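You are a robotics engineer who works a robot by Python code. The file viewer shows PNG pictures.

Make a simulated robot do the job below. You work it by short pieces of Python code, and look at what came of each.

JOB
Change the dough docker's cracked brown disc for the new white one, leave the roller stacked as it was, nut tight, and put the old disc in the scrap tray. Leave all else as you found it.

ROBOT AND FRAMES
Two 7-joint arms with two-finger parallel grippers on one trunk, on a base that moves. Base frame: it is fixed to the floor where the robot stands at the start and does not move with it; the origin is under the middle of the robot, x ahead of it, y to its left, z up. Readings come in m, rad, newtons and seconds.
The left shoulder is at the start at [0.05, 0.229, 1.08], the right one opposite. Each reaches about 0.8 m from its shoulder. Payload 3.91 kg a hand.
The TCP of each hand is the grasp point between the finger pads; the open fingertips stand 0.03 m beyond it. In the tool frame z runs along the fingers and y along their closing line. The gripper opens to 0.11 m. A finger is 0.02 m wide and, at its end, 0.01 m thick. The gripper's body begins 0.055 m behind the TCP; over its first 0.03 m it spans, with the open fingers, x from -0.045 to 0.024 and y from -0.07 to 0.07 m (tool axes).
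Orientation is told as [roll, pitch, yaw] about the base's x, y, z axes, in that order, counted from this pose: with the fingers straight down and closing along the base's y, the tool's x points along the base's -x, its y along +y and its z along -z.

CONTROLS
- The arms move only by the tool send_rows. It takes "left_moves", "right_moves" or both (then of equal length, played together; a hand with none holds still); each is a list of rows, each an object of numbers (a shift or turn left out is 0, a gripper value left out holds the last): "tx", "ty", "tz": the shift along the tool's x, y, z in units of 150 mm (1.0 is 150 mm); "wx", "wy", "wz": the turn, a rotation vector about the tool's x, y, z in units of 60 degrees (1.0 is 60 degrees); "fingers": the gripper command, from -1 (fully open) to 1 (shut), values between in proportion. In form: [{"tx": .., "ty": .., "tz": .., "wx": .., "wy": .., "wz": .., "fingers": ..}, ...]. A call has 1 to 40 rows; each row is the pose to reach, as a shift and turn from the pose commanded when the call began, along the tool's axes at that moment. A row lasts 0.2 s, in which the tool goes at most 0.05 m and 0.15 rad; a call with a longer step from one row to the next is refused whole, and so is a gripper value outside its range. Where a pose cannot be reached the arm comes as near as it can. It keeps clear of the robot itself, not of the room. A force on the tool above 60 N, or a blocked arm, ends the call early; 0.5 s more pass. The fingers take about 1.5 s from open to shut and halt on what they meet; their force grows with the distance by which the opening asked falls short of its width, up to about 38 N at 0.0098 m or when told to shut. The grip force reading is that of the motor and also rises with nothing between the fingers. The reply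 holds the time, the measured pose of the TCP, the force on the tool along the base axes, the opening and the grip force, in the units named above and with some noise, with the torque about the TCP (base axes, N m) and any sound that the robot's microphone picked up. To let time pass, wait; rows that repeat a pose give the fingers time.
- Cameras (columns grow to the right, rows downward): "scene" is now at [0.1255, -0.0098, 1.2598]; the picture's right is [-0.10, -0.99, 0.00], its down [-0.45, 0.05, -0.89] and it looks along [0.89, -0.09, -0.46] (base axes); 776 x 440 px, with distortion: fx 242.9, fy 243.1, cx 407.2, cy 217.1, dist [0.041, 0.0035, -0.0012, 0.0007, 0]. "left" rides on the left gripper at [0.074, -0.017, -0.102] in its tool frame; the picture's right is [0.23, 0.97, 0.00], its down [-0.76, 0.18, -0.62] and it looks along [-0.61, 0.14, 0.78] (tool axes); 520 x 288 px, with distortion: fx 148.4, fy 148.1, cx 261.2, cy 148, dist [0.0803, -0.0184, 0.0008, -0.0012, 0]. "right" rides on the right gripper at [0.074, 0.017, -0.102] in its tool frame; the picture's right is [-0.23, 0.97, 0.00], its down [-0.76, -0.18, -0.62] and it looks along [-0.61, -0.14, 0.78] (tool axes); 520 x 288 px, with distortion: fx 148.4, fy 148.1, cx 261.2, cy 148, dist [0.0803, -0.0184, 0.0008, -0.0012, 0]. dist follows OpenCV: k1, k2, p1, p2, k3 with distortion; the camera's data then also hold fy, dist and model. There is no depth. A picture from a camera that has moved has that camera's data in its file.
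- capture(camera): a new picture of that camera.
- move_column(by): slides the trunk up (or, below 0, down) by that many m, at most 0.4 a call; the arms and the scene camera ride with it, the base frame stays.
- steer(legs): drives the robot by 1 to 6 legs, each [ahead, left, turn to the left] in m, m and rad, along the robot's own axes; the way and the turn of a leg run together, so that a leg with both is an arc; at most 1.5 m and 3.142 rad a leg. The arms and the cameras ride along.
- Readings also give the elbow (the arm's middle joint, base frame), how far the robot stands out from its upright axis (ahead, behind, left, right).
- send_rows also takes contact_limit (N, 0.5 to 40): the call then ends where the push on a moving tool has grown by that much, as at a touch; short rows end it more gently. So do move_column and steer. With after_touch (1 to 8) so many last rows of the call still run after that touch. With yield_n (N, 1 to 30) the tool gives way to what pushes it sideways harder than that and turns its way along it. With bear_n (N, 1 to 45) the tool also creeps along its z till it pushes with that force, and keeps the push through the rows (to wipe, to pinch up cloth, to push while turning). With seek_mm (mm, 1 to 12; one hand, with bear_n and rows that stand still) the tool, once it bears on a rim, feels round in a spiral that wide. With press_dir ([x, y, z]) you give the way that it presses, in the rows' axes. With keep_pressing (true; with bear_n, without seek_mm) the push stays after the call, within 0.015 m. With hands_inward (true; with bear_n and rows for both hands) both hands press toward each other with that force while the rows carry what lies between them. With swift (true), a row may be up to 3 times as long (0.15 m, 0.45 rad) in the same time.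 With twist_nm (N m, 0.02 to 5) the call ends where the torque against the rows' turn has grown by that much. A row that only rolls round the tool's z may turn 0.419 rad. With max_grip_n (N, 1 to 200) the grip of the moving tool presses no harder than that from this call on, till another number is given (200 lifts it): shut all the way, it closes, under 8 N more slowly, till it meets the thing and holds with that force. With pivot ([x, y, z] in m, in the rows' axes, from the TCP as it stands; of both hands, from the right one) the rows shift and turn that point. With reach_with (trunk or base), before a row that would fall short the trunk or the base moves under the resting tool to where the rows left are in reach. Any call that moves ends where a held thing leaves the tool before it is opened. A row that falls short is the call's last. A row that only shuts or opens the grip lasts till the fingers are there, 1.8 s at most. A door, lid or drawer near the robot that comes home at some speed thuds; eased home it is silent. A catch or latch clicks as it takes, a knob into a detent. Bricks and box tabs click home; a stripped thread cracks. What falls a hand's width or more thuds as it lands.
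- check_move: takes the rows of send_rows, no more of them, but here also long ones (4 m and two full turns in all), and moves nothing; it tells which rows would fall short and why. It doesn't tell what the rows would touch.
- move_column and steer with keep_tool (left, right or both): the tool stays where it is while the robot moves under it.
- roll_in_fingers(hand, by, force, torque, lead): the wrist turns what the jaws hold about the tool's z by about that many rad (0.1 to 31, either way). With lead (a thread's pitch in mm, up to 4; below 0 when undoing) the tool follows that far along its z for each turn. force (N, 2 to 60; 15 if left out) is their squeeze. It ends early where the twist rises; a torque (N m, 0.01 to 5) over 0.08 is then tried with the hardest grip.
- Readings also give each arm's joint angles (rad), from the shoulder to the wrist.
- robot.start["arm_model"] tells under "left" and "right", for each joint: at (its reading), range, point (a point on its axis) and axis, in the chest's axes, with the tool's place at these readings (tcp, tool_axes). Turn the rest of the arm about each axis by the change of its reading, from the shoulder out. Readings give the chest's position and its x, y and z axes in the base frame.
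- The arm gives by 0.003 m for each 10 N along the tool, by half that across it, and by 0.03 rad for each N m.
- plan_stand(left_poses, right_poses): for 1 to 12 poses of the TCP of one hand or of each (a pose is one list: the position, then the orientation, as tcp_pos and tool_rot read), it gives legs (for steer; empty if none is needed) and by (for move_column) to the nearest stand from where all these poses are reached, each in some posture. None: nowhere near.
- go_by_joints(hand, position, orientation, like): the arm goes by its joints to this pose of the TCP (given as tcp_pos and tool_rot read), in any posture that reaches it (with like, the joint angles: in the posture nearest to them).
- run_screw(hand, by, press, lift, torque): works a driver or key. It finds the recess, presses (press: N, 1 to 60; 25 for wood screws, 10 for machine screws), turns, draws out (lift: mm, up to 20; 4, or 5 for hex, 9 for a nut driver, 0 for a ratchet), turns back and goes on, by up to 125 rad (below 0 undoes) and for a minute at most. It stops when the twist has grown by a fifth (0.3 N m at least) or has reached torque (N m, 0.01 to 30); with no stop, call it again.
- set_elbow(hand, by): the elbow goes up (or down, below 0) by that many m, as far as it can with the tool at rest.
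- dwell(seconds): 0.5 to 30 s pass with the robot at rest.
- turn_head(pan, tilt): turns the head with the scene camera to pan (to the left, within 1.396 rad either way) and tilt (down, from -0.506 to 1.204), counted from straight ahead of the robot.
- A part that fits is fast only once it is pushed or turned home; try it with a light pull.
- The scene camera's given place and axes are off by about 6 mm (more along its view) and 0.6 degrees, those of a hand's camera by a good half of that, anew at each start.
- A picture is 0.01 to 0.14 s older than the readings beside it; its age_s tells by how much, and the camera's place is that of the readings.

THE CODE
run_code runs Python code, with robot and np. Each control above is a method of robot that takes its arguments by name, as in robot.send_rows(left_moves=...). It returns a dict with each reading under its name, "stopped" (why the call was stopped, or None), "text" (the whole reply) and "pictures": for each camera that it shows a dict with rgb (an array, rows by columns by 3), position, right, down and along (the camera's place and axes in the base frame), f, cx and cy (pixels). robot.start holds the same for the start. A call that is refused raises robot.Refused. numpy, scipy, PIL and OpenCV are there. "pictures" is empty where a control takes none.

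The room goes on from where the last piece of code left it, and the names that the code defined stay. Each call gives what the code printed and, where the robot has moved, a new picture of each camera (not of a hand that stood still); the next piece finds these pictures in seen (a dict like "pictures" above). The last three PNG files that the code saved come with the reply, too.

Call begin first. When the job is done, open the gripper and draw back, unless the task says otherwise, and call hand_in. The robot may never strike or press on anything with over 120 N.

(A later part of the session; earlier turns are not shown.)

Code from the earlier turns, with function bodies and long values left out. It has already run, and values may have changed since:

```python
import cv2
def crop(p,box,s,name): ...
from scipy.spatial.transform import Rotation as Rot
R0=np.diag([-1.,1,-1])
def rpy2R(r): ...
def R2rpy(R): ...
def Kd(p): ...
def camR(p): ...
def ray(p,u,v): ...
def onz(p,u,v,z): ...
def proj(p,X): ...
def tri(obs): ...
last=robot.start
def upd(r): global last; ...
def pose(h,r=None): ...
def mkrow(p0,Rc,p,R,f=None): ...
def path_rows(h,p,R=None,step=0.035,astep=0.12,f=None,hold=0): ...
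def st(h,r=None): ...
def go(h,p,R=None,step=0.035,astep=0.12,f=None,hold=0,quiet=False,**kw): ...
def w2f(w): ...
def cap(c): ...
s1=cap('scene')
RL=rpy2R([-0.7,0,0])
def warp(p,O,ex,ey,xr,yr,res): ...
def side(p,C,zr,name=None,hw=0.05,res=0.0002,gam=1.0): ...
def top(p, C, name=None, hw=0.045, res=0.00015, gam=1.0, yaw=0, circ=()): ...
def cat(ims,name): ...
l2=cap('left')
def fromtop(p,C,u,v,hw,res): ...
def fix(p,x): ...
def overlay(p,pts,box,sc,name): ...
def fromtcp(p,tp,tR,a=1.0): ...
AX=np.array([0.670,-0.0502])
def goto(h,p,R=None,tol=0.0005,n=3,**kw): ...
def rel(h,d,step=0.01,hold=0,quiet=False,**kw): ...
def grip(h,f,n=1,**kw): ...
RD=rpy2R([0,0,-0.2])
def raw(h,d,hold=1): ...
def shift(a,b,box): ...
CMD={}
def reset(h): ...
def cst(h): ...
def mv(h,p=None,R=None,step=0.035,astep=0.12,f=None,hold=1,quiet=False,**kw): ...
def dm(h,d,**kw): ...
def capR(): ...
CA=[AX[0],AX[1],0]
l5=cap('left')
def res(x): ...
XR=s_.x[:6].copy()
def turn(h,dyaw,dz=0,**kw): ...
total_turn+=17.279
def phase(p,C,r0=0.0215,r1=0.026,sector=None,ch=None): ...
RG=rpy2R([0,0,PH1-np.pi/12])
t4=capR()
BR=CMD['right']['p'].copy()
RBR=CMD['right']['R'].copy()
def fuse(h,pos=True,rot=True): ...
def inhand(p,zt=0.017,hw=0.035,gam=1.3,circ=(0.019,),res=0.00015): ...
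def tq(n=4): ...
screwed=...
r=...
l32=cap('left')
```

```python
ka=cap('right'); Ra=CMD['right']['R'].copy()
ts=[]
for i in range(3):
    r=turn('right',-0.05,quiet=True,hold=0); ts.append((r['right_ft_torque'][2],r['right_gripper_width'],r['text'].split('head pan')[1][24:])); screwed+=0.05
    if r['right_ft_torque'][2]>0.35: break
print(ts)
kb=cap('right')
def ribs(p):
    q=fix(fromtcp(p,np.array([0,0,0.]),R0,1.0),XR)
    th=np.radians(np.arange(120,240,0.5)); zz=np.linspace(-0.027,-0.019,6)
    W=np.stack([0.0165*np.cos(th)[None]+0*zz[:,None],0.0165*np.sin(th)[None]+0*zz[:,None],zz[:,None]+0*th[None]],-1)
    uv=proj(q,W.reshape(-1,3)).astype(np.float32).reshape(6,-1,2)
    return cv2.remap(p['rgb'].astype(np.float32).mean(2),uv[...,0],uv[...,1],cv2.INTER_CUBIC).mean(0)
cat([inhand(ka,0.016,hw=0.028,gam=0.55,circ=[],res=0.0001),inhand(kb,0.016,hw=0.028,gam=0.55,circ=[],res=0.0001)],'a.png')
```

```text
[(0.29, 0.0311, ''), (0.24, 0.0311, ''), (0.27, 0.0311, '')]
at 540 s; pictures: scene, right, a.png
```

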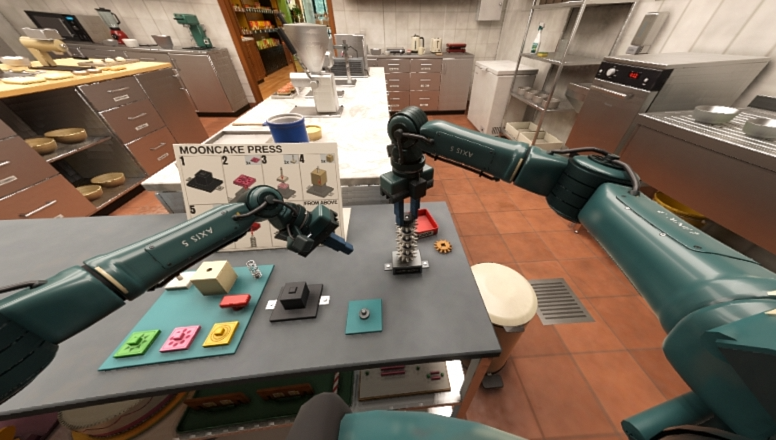

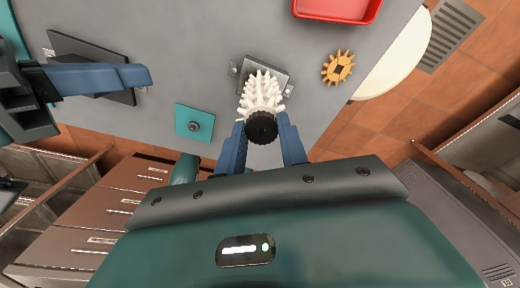

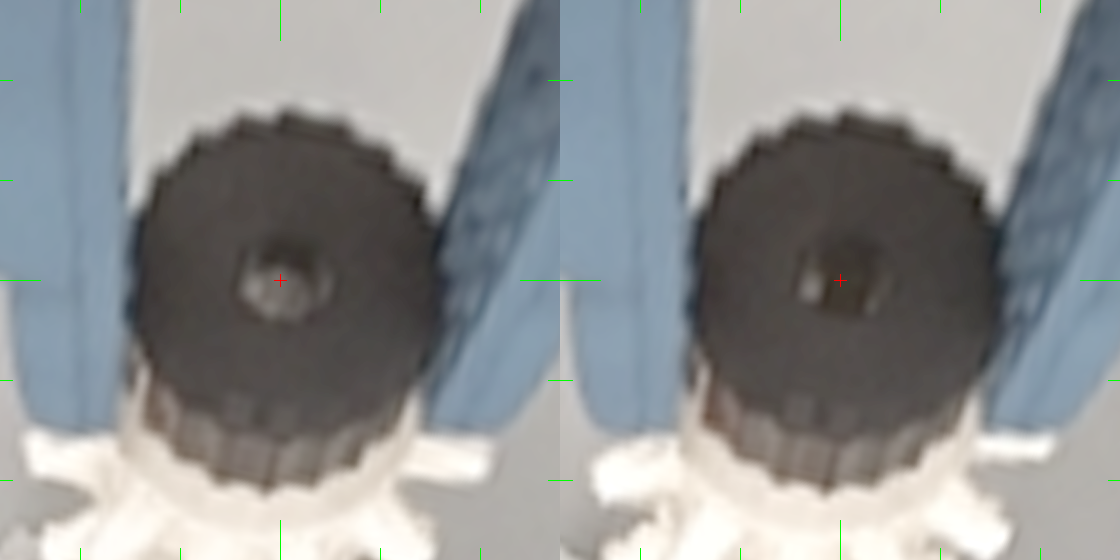

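```python
upd(robot.dwell(seconds=1.0)); st('right')
grip('right',w2f(0.055)); print(last['text'].split('head pan')[1][24:])
reset('right')
mv('right',[AX[0],AX[1],1.06],step=0.01)
mv('right',[AX[0],AX[1]-0.02,1.08],rpy2R([0,0,-1.5]))
mv('right',[0.66,-0.14,1.08],RG)
mv('left',[0.68,0.045,0.89],RL,step=0.02)
l33=cap('left')
cat([side(l2,CA,(0.81,1.0),gam=0.9,res=0.00017,hw=0.045),side(l33,CA,(0.81,1.0),gam=0.9,res=0.00017,hw=0.045)],'a.png')
mv('left',[0.67,0.15,0.98],RL,step=0.03)
mv('left',[0.56,0.28,1.12],rpy2R([0,0,0]),f=-1)
```

```text
right t 540.7 pos [0.6697, -0.0495, 0.9947] rot [-0.001, 0.004, -2.8] F [0.8, 0.3, 2.7] T [0.0, 0.02, 0.21] w 0.0311 ff 38.0 stop None
right t 541.4 pos [0.6701, -0.0509, 0.9943] rot [-0.002, 0.003, -2.813] F [0.3, 0.2, -0.3] T [0.0, 0.03, 0.0] w 0.0558 ff 0.0 stop None

right t 543.2 pos [0.6697, -0.0505, 1.0604] rot [-0.002, 0.003, -2.813] F [-0.9, 0.4, -0.1] T [-0.01, 0.0, 0.02] w 0.0558 ff 0.0 stop None
   cmd [ 0.6699 -0.0503  1.0601] [-2.000e-03  3.000e-03 -2.813e+00]
right t 545.7 pos [0.6707, -0.0685, 1.0802] rot [0.002, -0.004, -1.495] F [0.0, -0.2, 0.0] T [-0.01, -0.02, 0.02] w 0.0558 ff 0.0 stop None
   cmd [ 0.6702 -0.0698  1.0801] [ 1.000e-03 -2.000e-03 -1.497e+00]
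right t 548.1 pos [0.6592, -0.1405, 1.0802] rot [0.0, 0.004, -0.403] F [-0.3, -0.4, 0.1] T [0.02, 0.06, 0.0] w 0.0558 ff 0.2 stop None
   cmd [ 0.6598 -0.1401  1.08  ] [-0.     0.002 -0.405]
left t 549.3 pos [0.6803, 0.0445, 0.8892] rot [-0.702, 0.002, -0.004] F [-0.9, 0.1, -0.1] T [-0.04, 0.02, 0.0] w 0.0 ff 29.2 stop None
   cmd [0.6801 0.0449 0.8898] [-0.7  0.   0. ]
left t 550.8 pos [0.6708, 0.1511, 0.9798] rot [-0.704, 0.001, -0.002] F [0.3, 0.8, -0.4] T [-0.02, 0.03, -0.01] w 0.0 ff 29.6 stop None
   cmd [0.6702 0.1503 0.98  ] [-0.7  0.   0. ]
left t 552.7 pos [0.5619, 0.2822, 1.1179] rot [0.001, 0.004, -0.002] F [0.2, -0.4, -0.3] T [-0.01, 0.01, 0.01] w 0.1099 ff 0.0 stop None
   cmd [0.5606 0.2807 1.1194] [ 0.     0.001 -0.001]
at 553 s; pictures: scene, right, left, a.png
```

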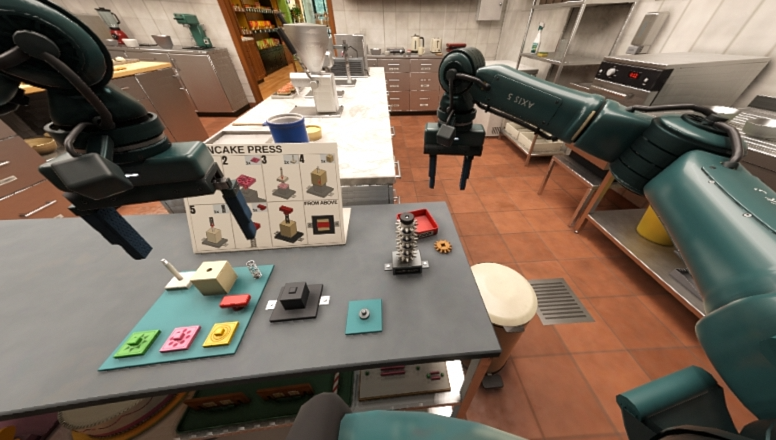

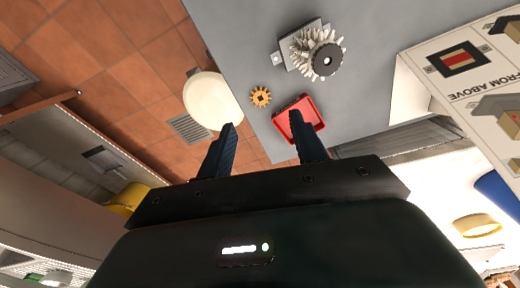

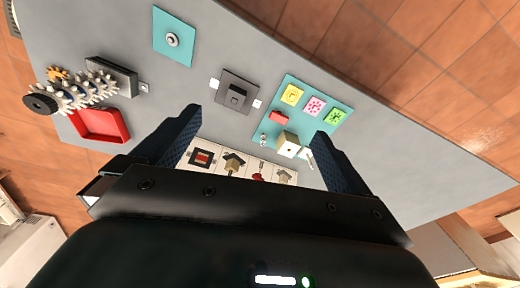

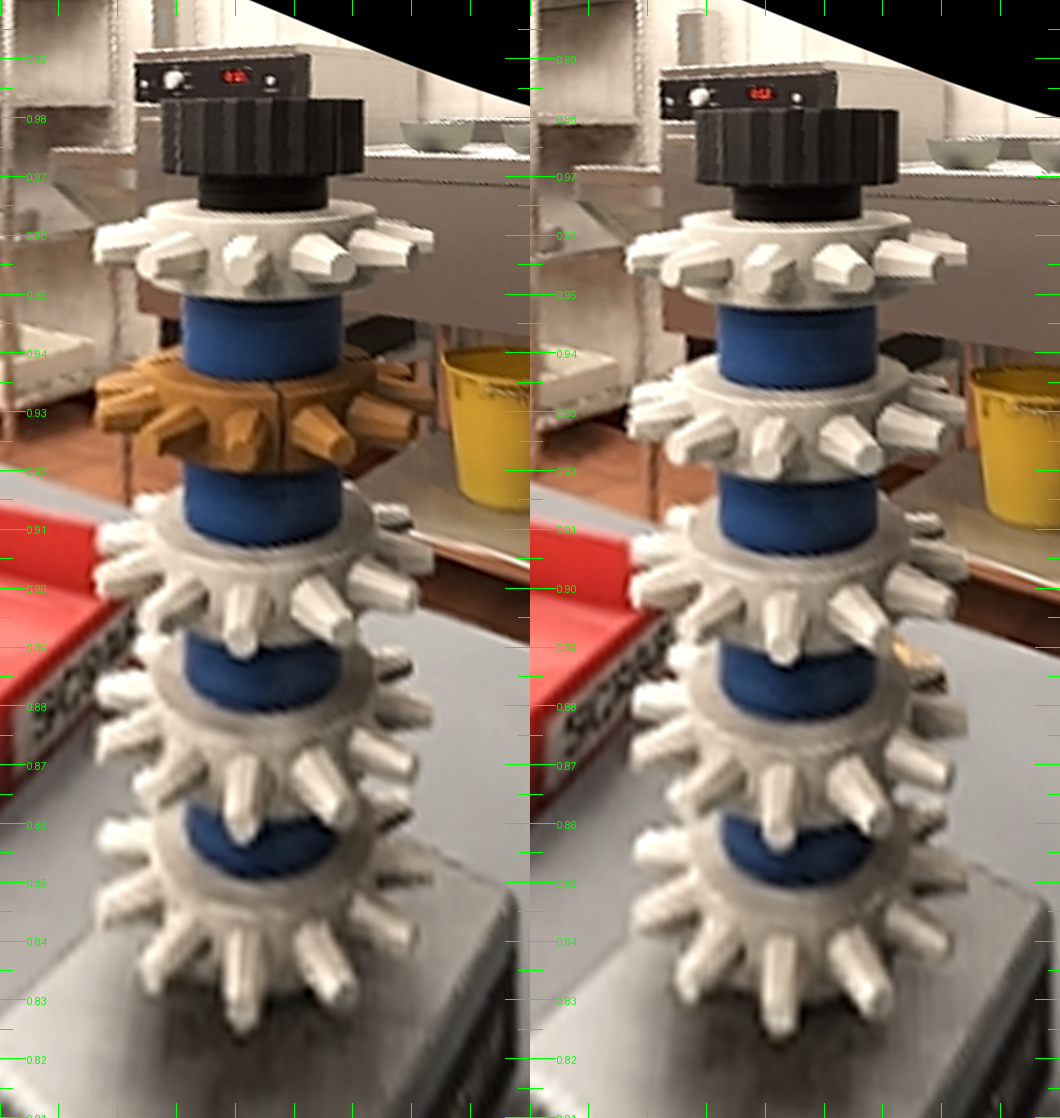

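```python
tA=capR()
mv('right',[BR[0],BR[1],1.04],RBR,f=w2f(0.072))
tB=capR()
mv('right',[BR[0],BR[1],0.90],RBR,step=0.02)
mv('right',[BR[0],BR[1],0.86],RBR,step=0.01)
bq=capR()
mv('right',[BR[0],BR[1],0.8315],RBR,step=0.003,contact_limit=4)
grip('right',1,max_grip_n=12)
dm('right',[0,0,0.03],step=0.005)
mv('right',[BR[0],BR[1],0.93],RBR,step=0.02)
cat([top(q,[0.82,-0.135,0.83],hw=0.08,res=0.0004) for q in (t4,tA,tB)],'a.png')
for pit in (0,-0.15,-0.3):
    print(pit,robot.check_move(right_moves=path_rows('right',[0.81,-0.135,0.84],rpy2R([0,pit,0]),step=0.01))['text'])
```

```text
right t 553.8 pos [0.7032, -0.1767, 1.0365] rot [0.001, 0.0, -0.407] F [-0.4, -0.1, 0.6] T [0.03, 0.02, -0.01] w 0.0724 ff 0.0 stop None
   cmd [ 0.7047 -0.1777  1.0393] [ 0.     0.    -0.407]
right t 555.6 pos [0.7055, -0.1782, 0.8995] rot [0.001, -0.002, -0.407] F [0.4, -1.3, 0.1] T [-0.03, -0.02, -0.03] w 0.0724 ff 0.0 stop None
   cmd [ 0.7051 -0.178   0.8999] [ 0.     0.    -0.407]
right t 556.8 pos [0.7054, -0.1782, 0.8591] rot [0.001, -0.002, -0.409] F [-0.6, -0.4, 0.1] T [-0.04, -0.03, 0.01] w 0.0724 ff 0.1 stop None
   cmd [ 0.7051 -0.178   0.8598] [ 0.     0.    -0.407]
right t 559.3 pos [0.706, -0.1783, 0.8322] rot [0.001, -0.002, -0.409] F [0.6, -0.2, 0.3] T [0.0, 0.04, 0.01] w 0.0724 ff 0.1 stop None
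   cmd [ 0.7052 -0.178   0.8316] [ 0.     0.    -0.407]
right t 561.1 pos [0.7061, -0.1782, 0.8325] rot [0.001, -0.002, -0.409] F [-1.6, -0.1, -0.3] T [0.0, 0.02, 0.03] w 0.0546 ff 10.0 stop None
right t 563.0 pos [0.7051, -0.1767, 0.8607] rot [0.001, -0.002, -0.409] F [0.8, 0.1, -0.3] T [0.04, 0.0, 0.03] w 0.0546 ff 9.7 stop None
   cmd [ 0.7052 -0.1778  0.8615] [ 0.     0.    -0.407]
right t 564.2 pos [0.7047, -0.1765, 0.9305] rot [-0.002, -0.003, -0.407] F [-0.1, 0.4, -0.6] T [0.0, 0.0, 0.03] w 0.0546 ff 9.7 stop None
   cmd [ 0.705  -0.1777  0.9301] [ 0.     0.    -0.407]
0 right hand would fall short: row 11, 12, 13, 14, 15 (row 11: joint 7 at its end (1 is at the shoulder); short by 0.006 m and 0.017 rad; no clear posture reaches the last pose from here; it does with the base 0.1 m ahead and 0.0 to the left; it does with the tool turned by [0.0, -0.524, 0.0] rad about the base axes; with reach_with the robot looks for a place from which the rows are in reach)
-0.15 right hand would fall short: row 14, 15 (row 14: joint 7 at its end (1 is at the shoulder); short by 0.005 m and 0.017 rad; the last pose is in reach with the trunk moved by -0.05 m; with reach_with the robot looks for a place from which the rows are in reach)
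-0.3 every row is in reach
at 564 s; pictures: scene, right, a.png
```

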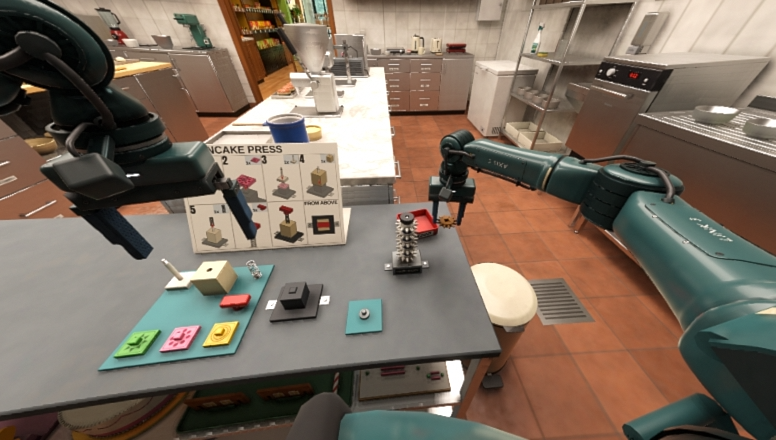

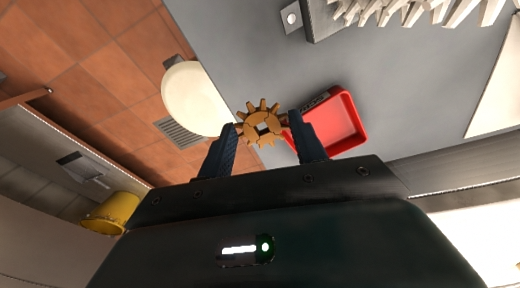

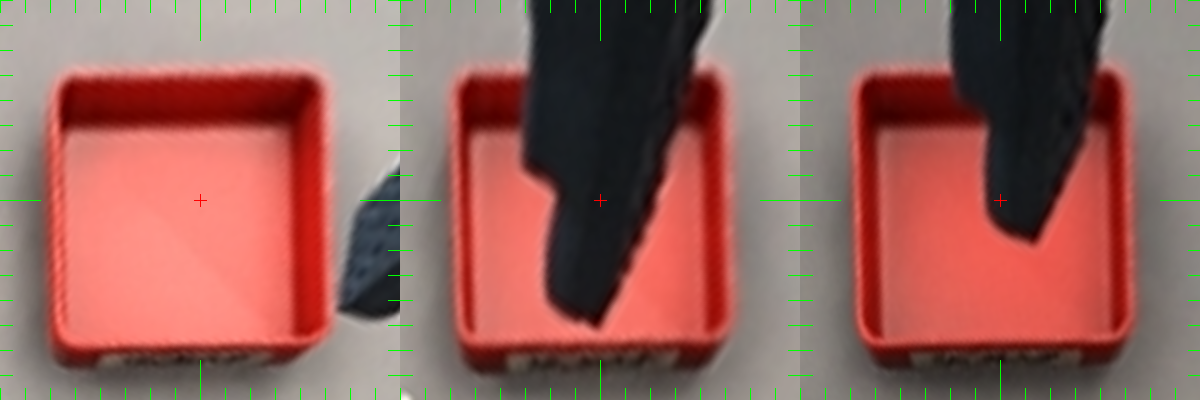

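```python
print(last['right_joint angles'],last['chest position'])
for pit in (-0.2,-0.28,-0.35):
  for yw in (0,0.15,0.3):
    R=rpy2R([0,pit,yw]); p=np.array([0.808,-0.137,0.838])
    c=p+R@np.array([0.074,0.017,-0.102])
    print(pit,yw,'cam dist',np.linalg.norm(c[:2]-AX).round(3),robot.check_move(right_moves=path_rows('right',p,R,step=0.01))['text'][:150])
```

```text
[1.407, 0.674, -1.456, 1.161, -1.695, 1.529, -2.251] [0.1278, 0.11, 1.1754]
-0.2 0 cam dist 0.083 every row is in reach
-0.2 0.15 cam dist 0.095 right hand would fall short: row 14, 15 (row 14: joint 7 at its end (1 is at the shoulder); short by 0.006 m and 0.017 rad; another posture of the arm
-0.2 0.3 cam dist 0.108 right hand would fall short: row 12, 13, 14, 15 (row 12: joint 7 at its end (1 is at the shoulder); short by 0.003 m and 0.017 rad; the last pose is i
-0.28 0 cam dist 0.08 every row is in reach
-0.28 0.15 cam dist 0.093 right hand would fall short: row 15 (row 15: joint 7 at its end (1 is at the shoulder); short by 0.003 m and 0.017 rad; another posture of the arm rea
-0.28 0.3 cam dist 0.107 right hand would fall short: row 13, 14, 15 (row 13: joint 7 at its end (1 is at the shoulder); short by 0.005 m and 0.017 rad; another posture of the
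-0.35 0 cam dist 0.077 every row is in reach
-0.35 0.15 cam dist 0.091 every row is in reach
-0.35 0.3 cam dist 0.107 right hand would fall short: row 14, 15 (row 14: joint 7 at its end (1 is at the shoulder); short by 0.007 m and 0.035 rad; another posture of the arm
at 564 s; pictures: scene
```

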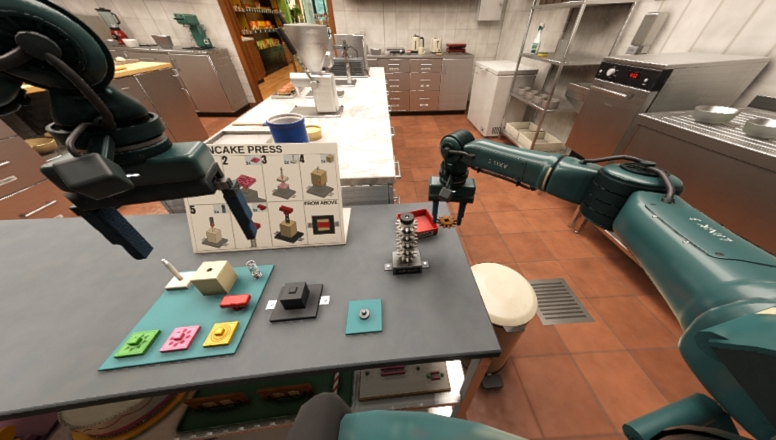

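```python
mv('right',[0.705,-0.178,1.03],RG)
mv('right',[0.715,-0.17,1.03],rpy2R([0,0,-1.8]))
mv('right',[0.73,-0.16,1.02],rpy2R([0,0,-3.1]))
for pit in (-0.1,-0.15,-0.2,-0.25,-0.3):
    RTr=Rot.from_rotvec([0,pit,0]).as_matrix()@rpy2R([0,0,-3.12])
    tx=robot.check_move(right_moves=path_rows('right',[0.813,-0.132,0.832],RTr,step=0.01))['text']; print(pit,tx[:160])
    if tx.startswith('every'): break
mv('right',[0.80,-0.135,0.95],RTr,step=0.02)
mv('right',[0.812,-0.132,0.885],RTr,step=0.01,contact_limit=4)
q=capR(); print(last['right_joint angles'])
top(q,[0.812,-0.132,0.83],hw=0.08,res=0.0003,circ=[0.028,0.042],name='a.png')
```

```text
right t 565.3 pos [0.7038, -0.1775, 1.0316] rot [-0.002, -0.001, -0.407] F [-0.1, -0.3, -0.3] T [0.02, 0.03, 0.0] w 0.0546 ff 9.8 stop None
   cmd [ 0.7048 -0.1779  1.0303] [ 0.     0.    -0.407]
right t 568.1 pos [0.7159, -0.1687, 1.0295] rot [0.001, -0.001, -1.802] F [0.3, 0.5, -0.9] T [0.01, -0.02, 0.01] w 0.0546 ff 9.5 stop None
   cmd [ 0.7151 -0.1698  1.0299] [ 0.    -0.    -1.801]
right t 570.7 pos [0.7292, -0.1606, 1.0202] rot [0.004, -0.002, -3.098] F [0.0, 0.3, -1.3] T [-0.05, 0.04, 0.02] w 0.0546 ff 9.7 stop None
   cmd [ 0.7299 -0.1601  1.02  ] [ 1.000e-03 -1.000e-03 -3.099e+00]
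-0.1 right hand would fall short: row 17, 18, 19, 20, 21 (row 17: the arm is stretched; short by 0.009 m and 0.0 rad; no clear posture reaches the last pose from her
-0.15 right hand would fall short: row 18, 19, 20, 21 (row 18: the arm is stretched; short by 0.004 m and 0.0 rad; the last pose is in reach with the trunk moved by -
-0.2 right hand would fall short: row 20, 21 (row 20: the arm is stretched; short by 0.005 m and 0.0 rad; the last pose is in reach with the trunk moved by -0.05 m; 
-0.25 every row is in reach
right t 572.3 pos [0.8009, -0.1342, 0.951] rot [0.006, 0.25, -3.121] F [0.2, 0.2, -1.3] T [0.01, 0.0, -0.04] w 0.0546 ff 10.0 stop None
   cmd [ 0.8001 -0.1349  0.9502] [ 0.006  0.25  -3.12 ]
right t 575.4 pos [0.8114, -0.1317, 0.8859] rot [0.004, 0.25, -3.121] F [1.5, -0.4, 0.1] T [-0.03, 0.01, -0.03] w 0.0546 ff 10.0 stop None
   cmd [ 0.8119 -0.132   0.8851] [ 0.006  0.25  -3.119]
[1.356, 0.3, -1.433, 0.572, -1.813, 1.197, 0.265]
at 575 s; pictures: scene, right, a.png
```

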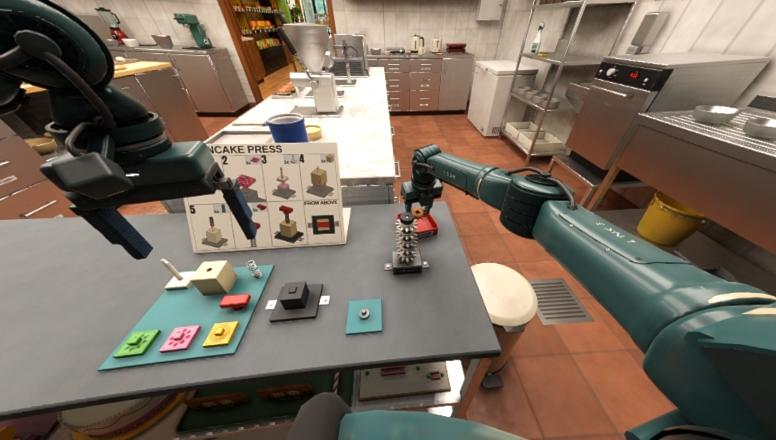

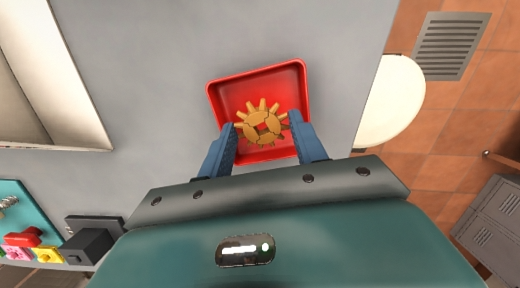

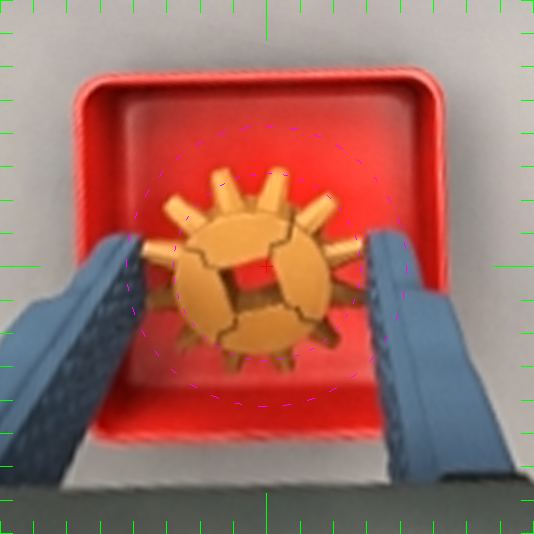

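```python
mv('right',[0.811,-0.131,0.852],RTr,step=0.003,contact_limit=3)
print(last['right_elbow'])
if not last['stopped']: mv('right',[0.811,-0.131,0.832],RTr,step=0.0015,contact_limit=3,hold=0)
print(last['right_joint angles'])
```

```text
right t 578.3 pos [0.8105, -0.1317, 0.8519] rot [0.004, 0.25, -3.121] F [-0.8, -0.2, -1.5] T [-0.03, -0.03, 0.0] w 0.0546 ff 10.2 stop None
   cmd [ 0.8109 -0.1311  0.852 ] [ 0.006  0.25  -3.119]
[0.4715, -0.1778, 1.0969]
right t 581.3 pos [0.8111, -0.1303, 0.8389] rot [0.003, 0.249, -3.118] F [-0.1, 0.3, -1.2] T [0.0, -0.01, 0.01] w 0.0546 ff 10.0 stop stopped in row 12 (right hand): the force on the tool changed by as much as was asked; the commanded pose now lies on the row's line, as far along as the tool got
   cmd [ 0.811  -0.131   0.8389] [ 0.006  0.25  -3.119]
[1.292, 0.209, -1.428, 0.393, -1.803, 1.105, 0.178]
at 581 s; pictures: scene, right
```

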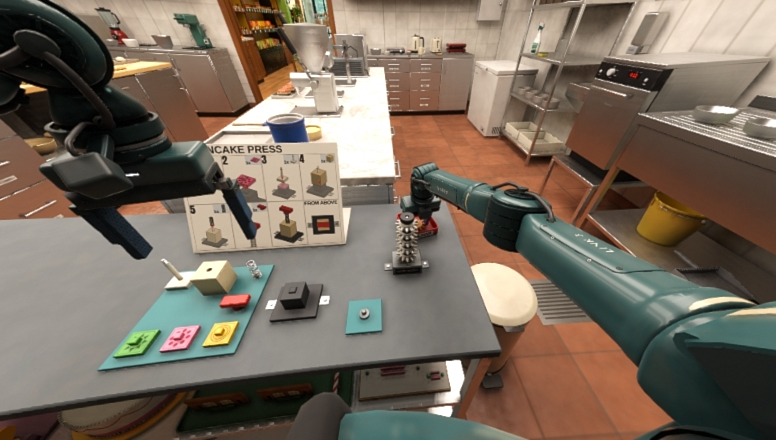

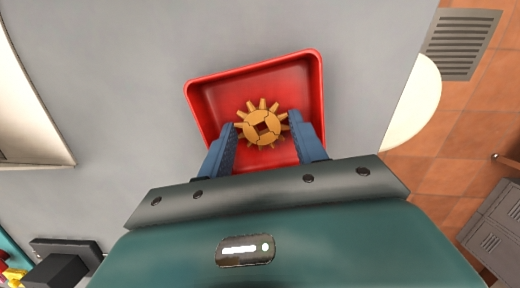

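```python
grip('right',w2f(0.066)); print(last['text'].split('head pan')[1][24:])
upd(robot.dwell(seconds=0.6))
mv('right',[0.806,-0.131,0.90],RTr,step=0.01)
f1=capR()
mv('right',[0.76,-0.16,1.04],rpy2R([0,0,-3.1]),step=0.02)
mv('right',[0.70,-0.19,1.09],rpy2R([0,0,-1.7]),f=-1)
mv('right',[0.66,-0.16,1.10],RD)
f2=capR()
mv('right',[0.54,-0.18,1.14],RD)
upd(robot.dwell(seconds=2))
sc=cap('scene')
cat([top(f1,[0.817,-0.132,0.812],hw=0.08,res=0.0003),top(f2,[0.74,-0.10,0.82],hw=0.16,res=0.0006)],'a.png')
crop(sc,(90,130,510,380),3,'b.png')
crop(s1,(90,130,510,380),3,'c.png')
```

```text
right t 581.8 pos [0.8111, -0.1305, 0.8389] rot [0.006, 0.248, -3.119] F [0.1, 0.4, -1.1] T [0.0, 0.01, 0.0] w 0.0666 ff 0.1 stop None

right t 584.4 pos [0.806, -0.1307, 0.9009] rot [0.004, 0.25, -3.118] F [0.2, -0.4, 0.2] T [0.01, 0.02, 0.03] w 0.0666 ff 0.1 stop None
   cmd [ 0.806  -0.131   0.9004] [ 0.006  0.25  -3.119]
right t 586.6 pos [0.7585, -0.1588, 1.0386] rot [0.0, 0.004, -3.103] F [-0.2, 0.7, -0.4] T [0.03, 0.01, 0.0] w 0.0666 ff 0.0 stop None
   cmd [ 0.7597 -0.1598  1.0395] [ 0.000e+00  1.000e-03 -3.101e+00]
right t 589.4 pos [0.6999, -0.1907, 1.0914] rot [0.001, 0.003, -1.697] F [0.3, -0.2, -0.1] T [-0.01, 0.01, 0.03] w 0.1101 ff 0.0 stop None
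   cmd [ 0.7    -0.1901  1.0904] [ 0.000e+00  1.000e-03 -1.699e+00]
right t 592.4 pos [0.661, -0.1601, 1.0997] rot [-0.001, 0.0, -0.196] F [-0.1, 0.3, 0.0] T [-0.02, -0.04, -0.03] w 0.1101 ff 0.1 stop None
   cmd [ 0.6602 -0.16    1.0999] [-0.    -0.    -0.199]
right t 593.8 pos [0.539, -0.1791, 1.1393] rot [-0.003, -0.003, -0.198] F [0.3, -0.4, 0.0] T [-0.04, 0.03, 0.02] w 0.1101 ff 0.0 stop None
   cmd [ 0.5398 -0.1798  1.1398] [ 0.   0.  -0.2]
at 596 s; pictures: scene, right, a.png, b.png, c.png
```

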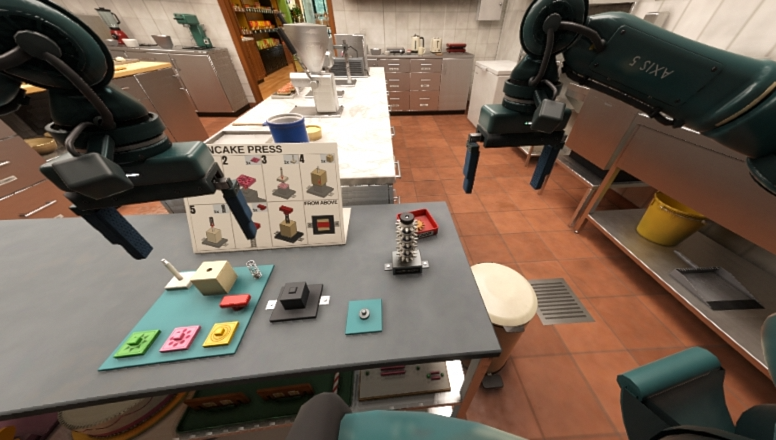

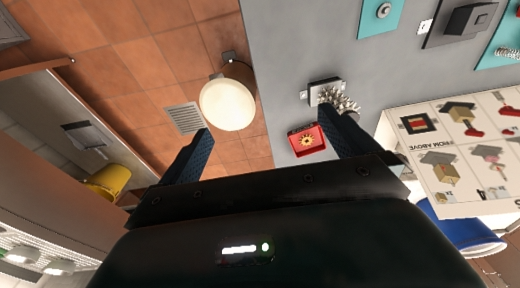

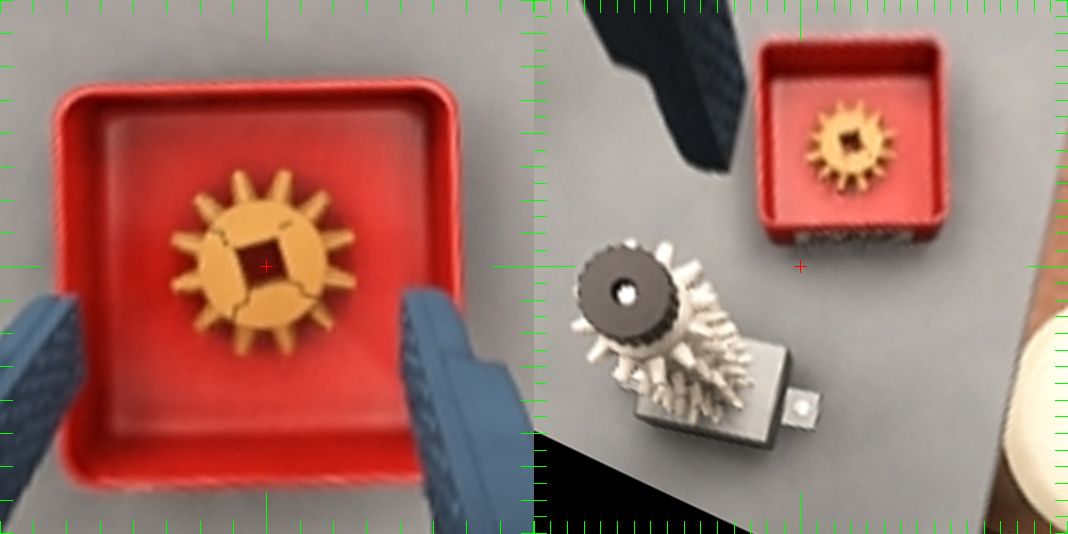

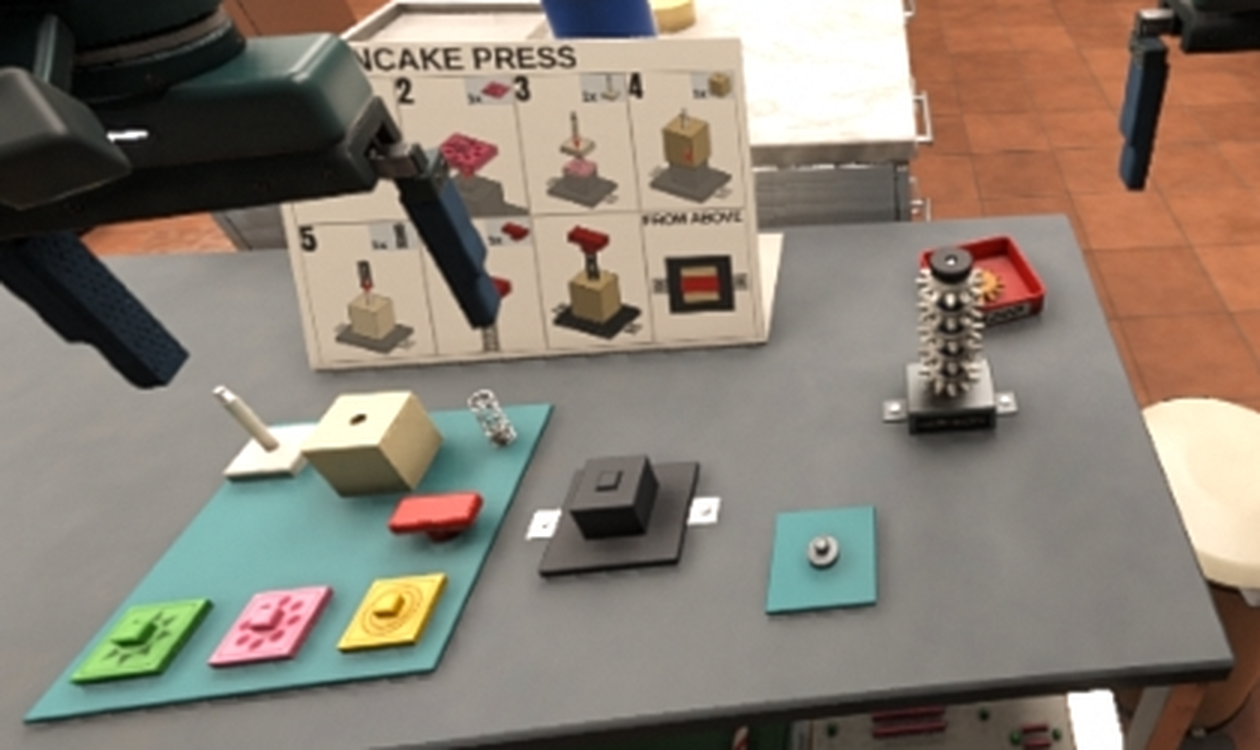

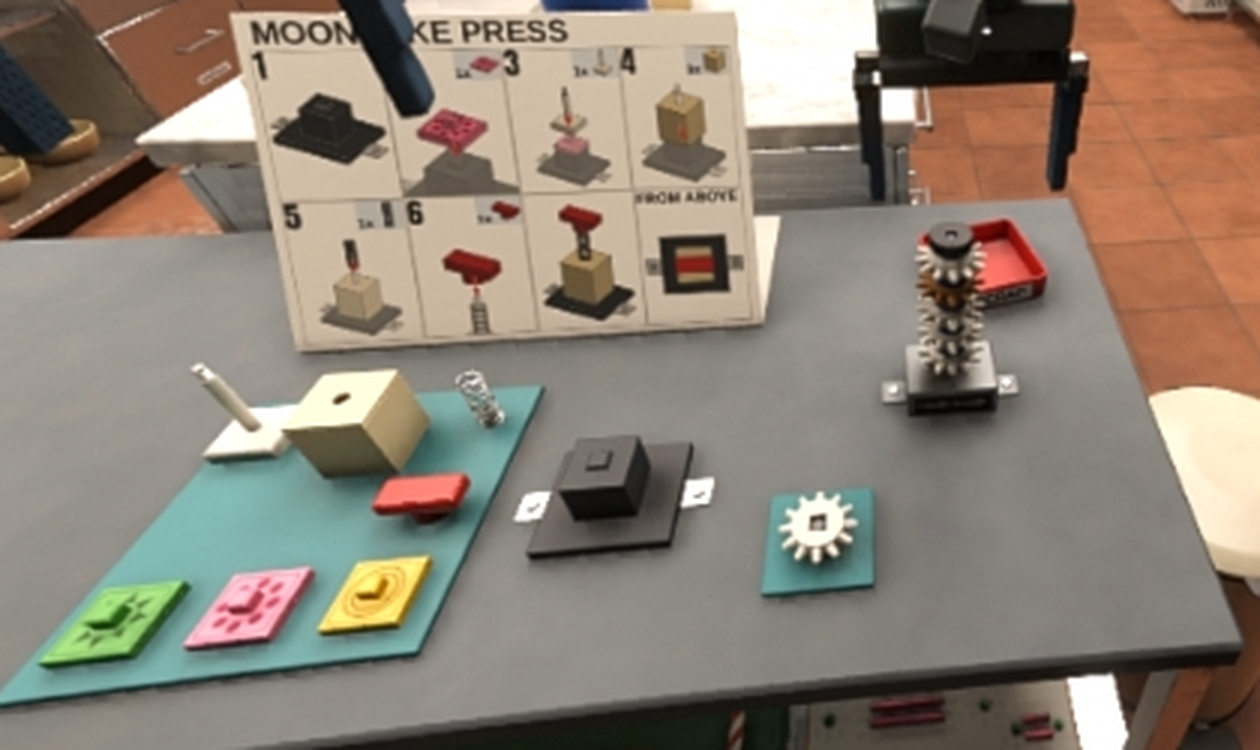

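Request:
hand_in()

```text
Handed in.
```

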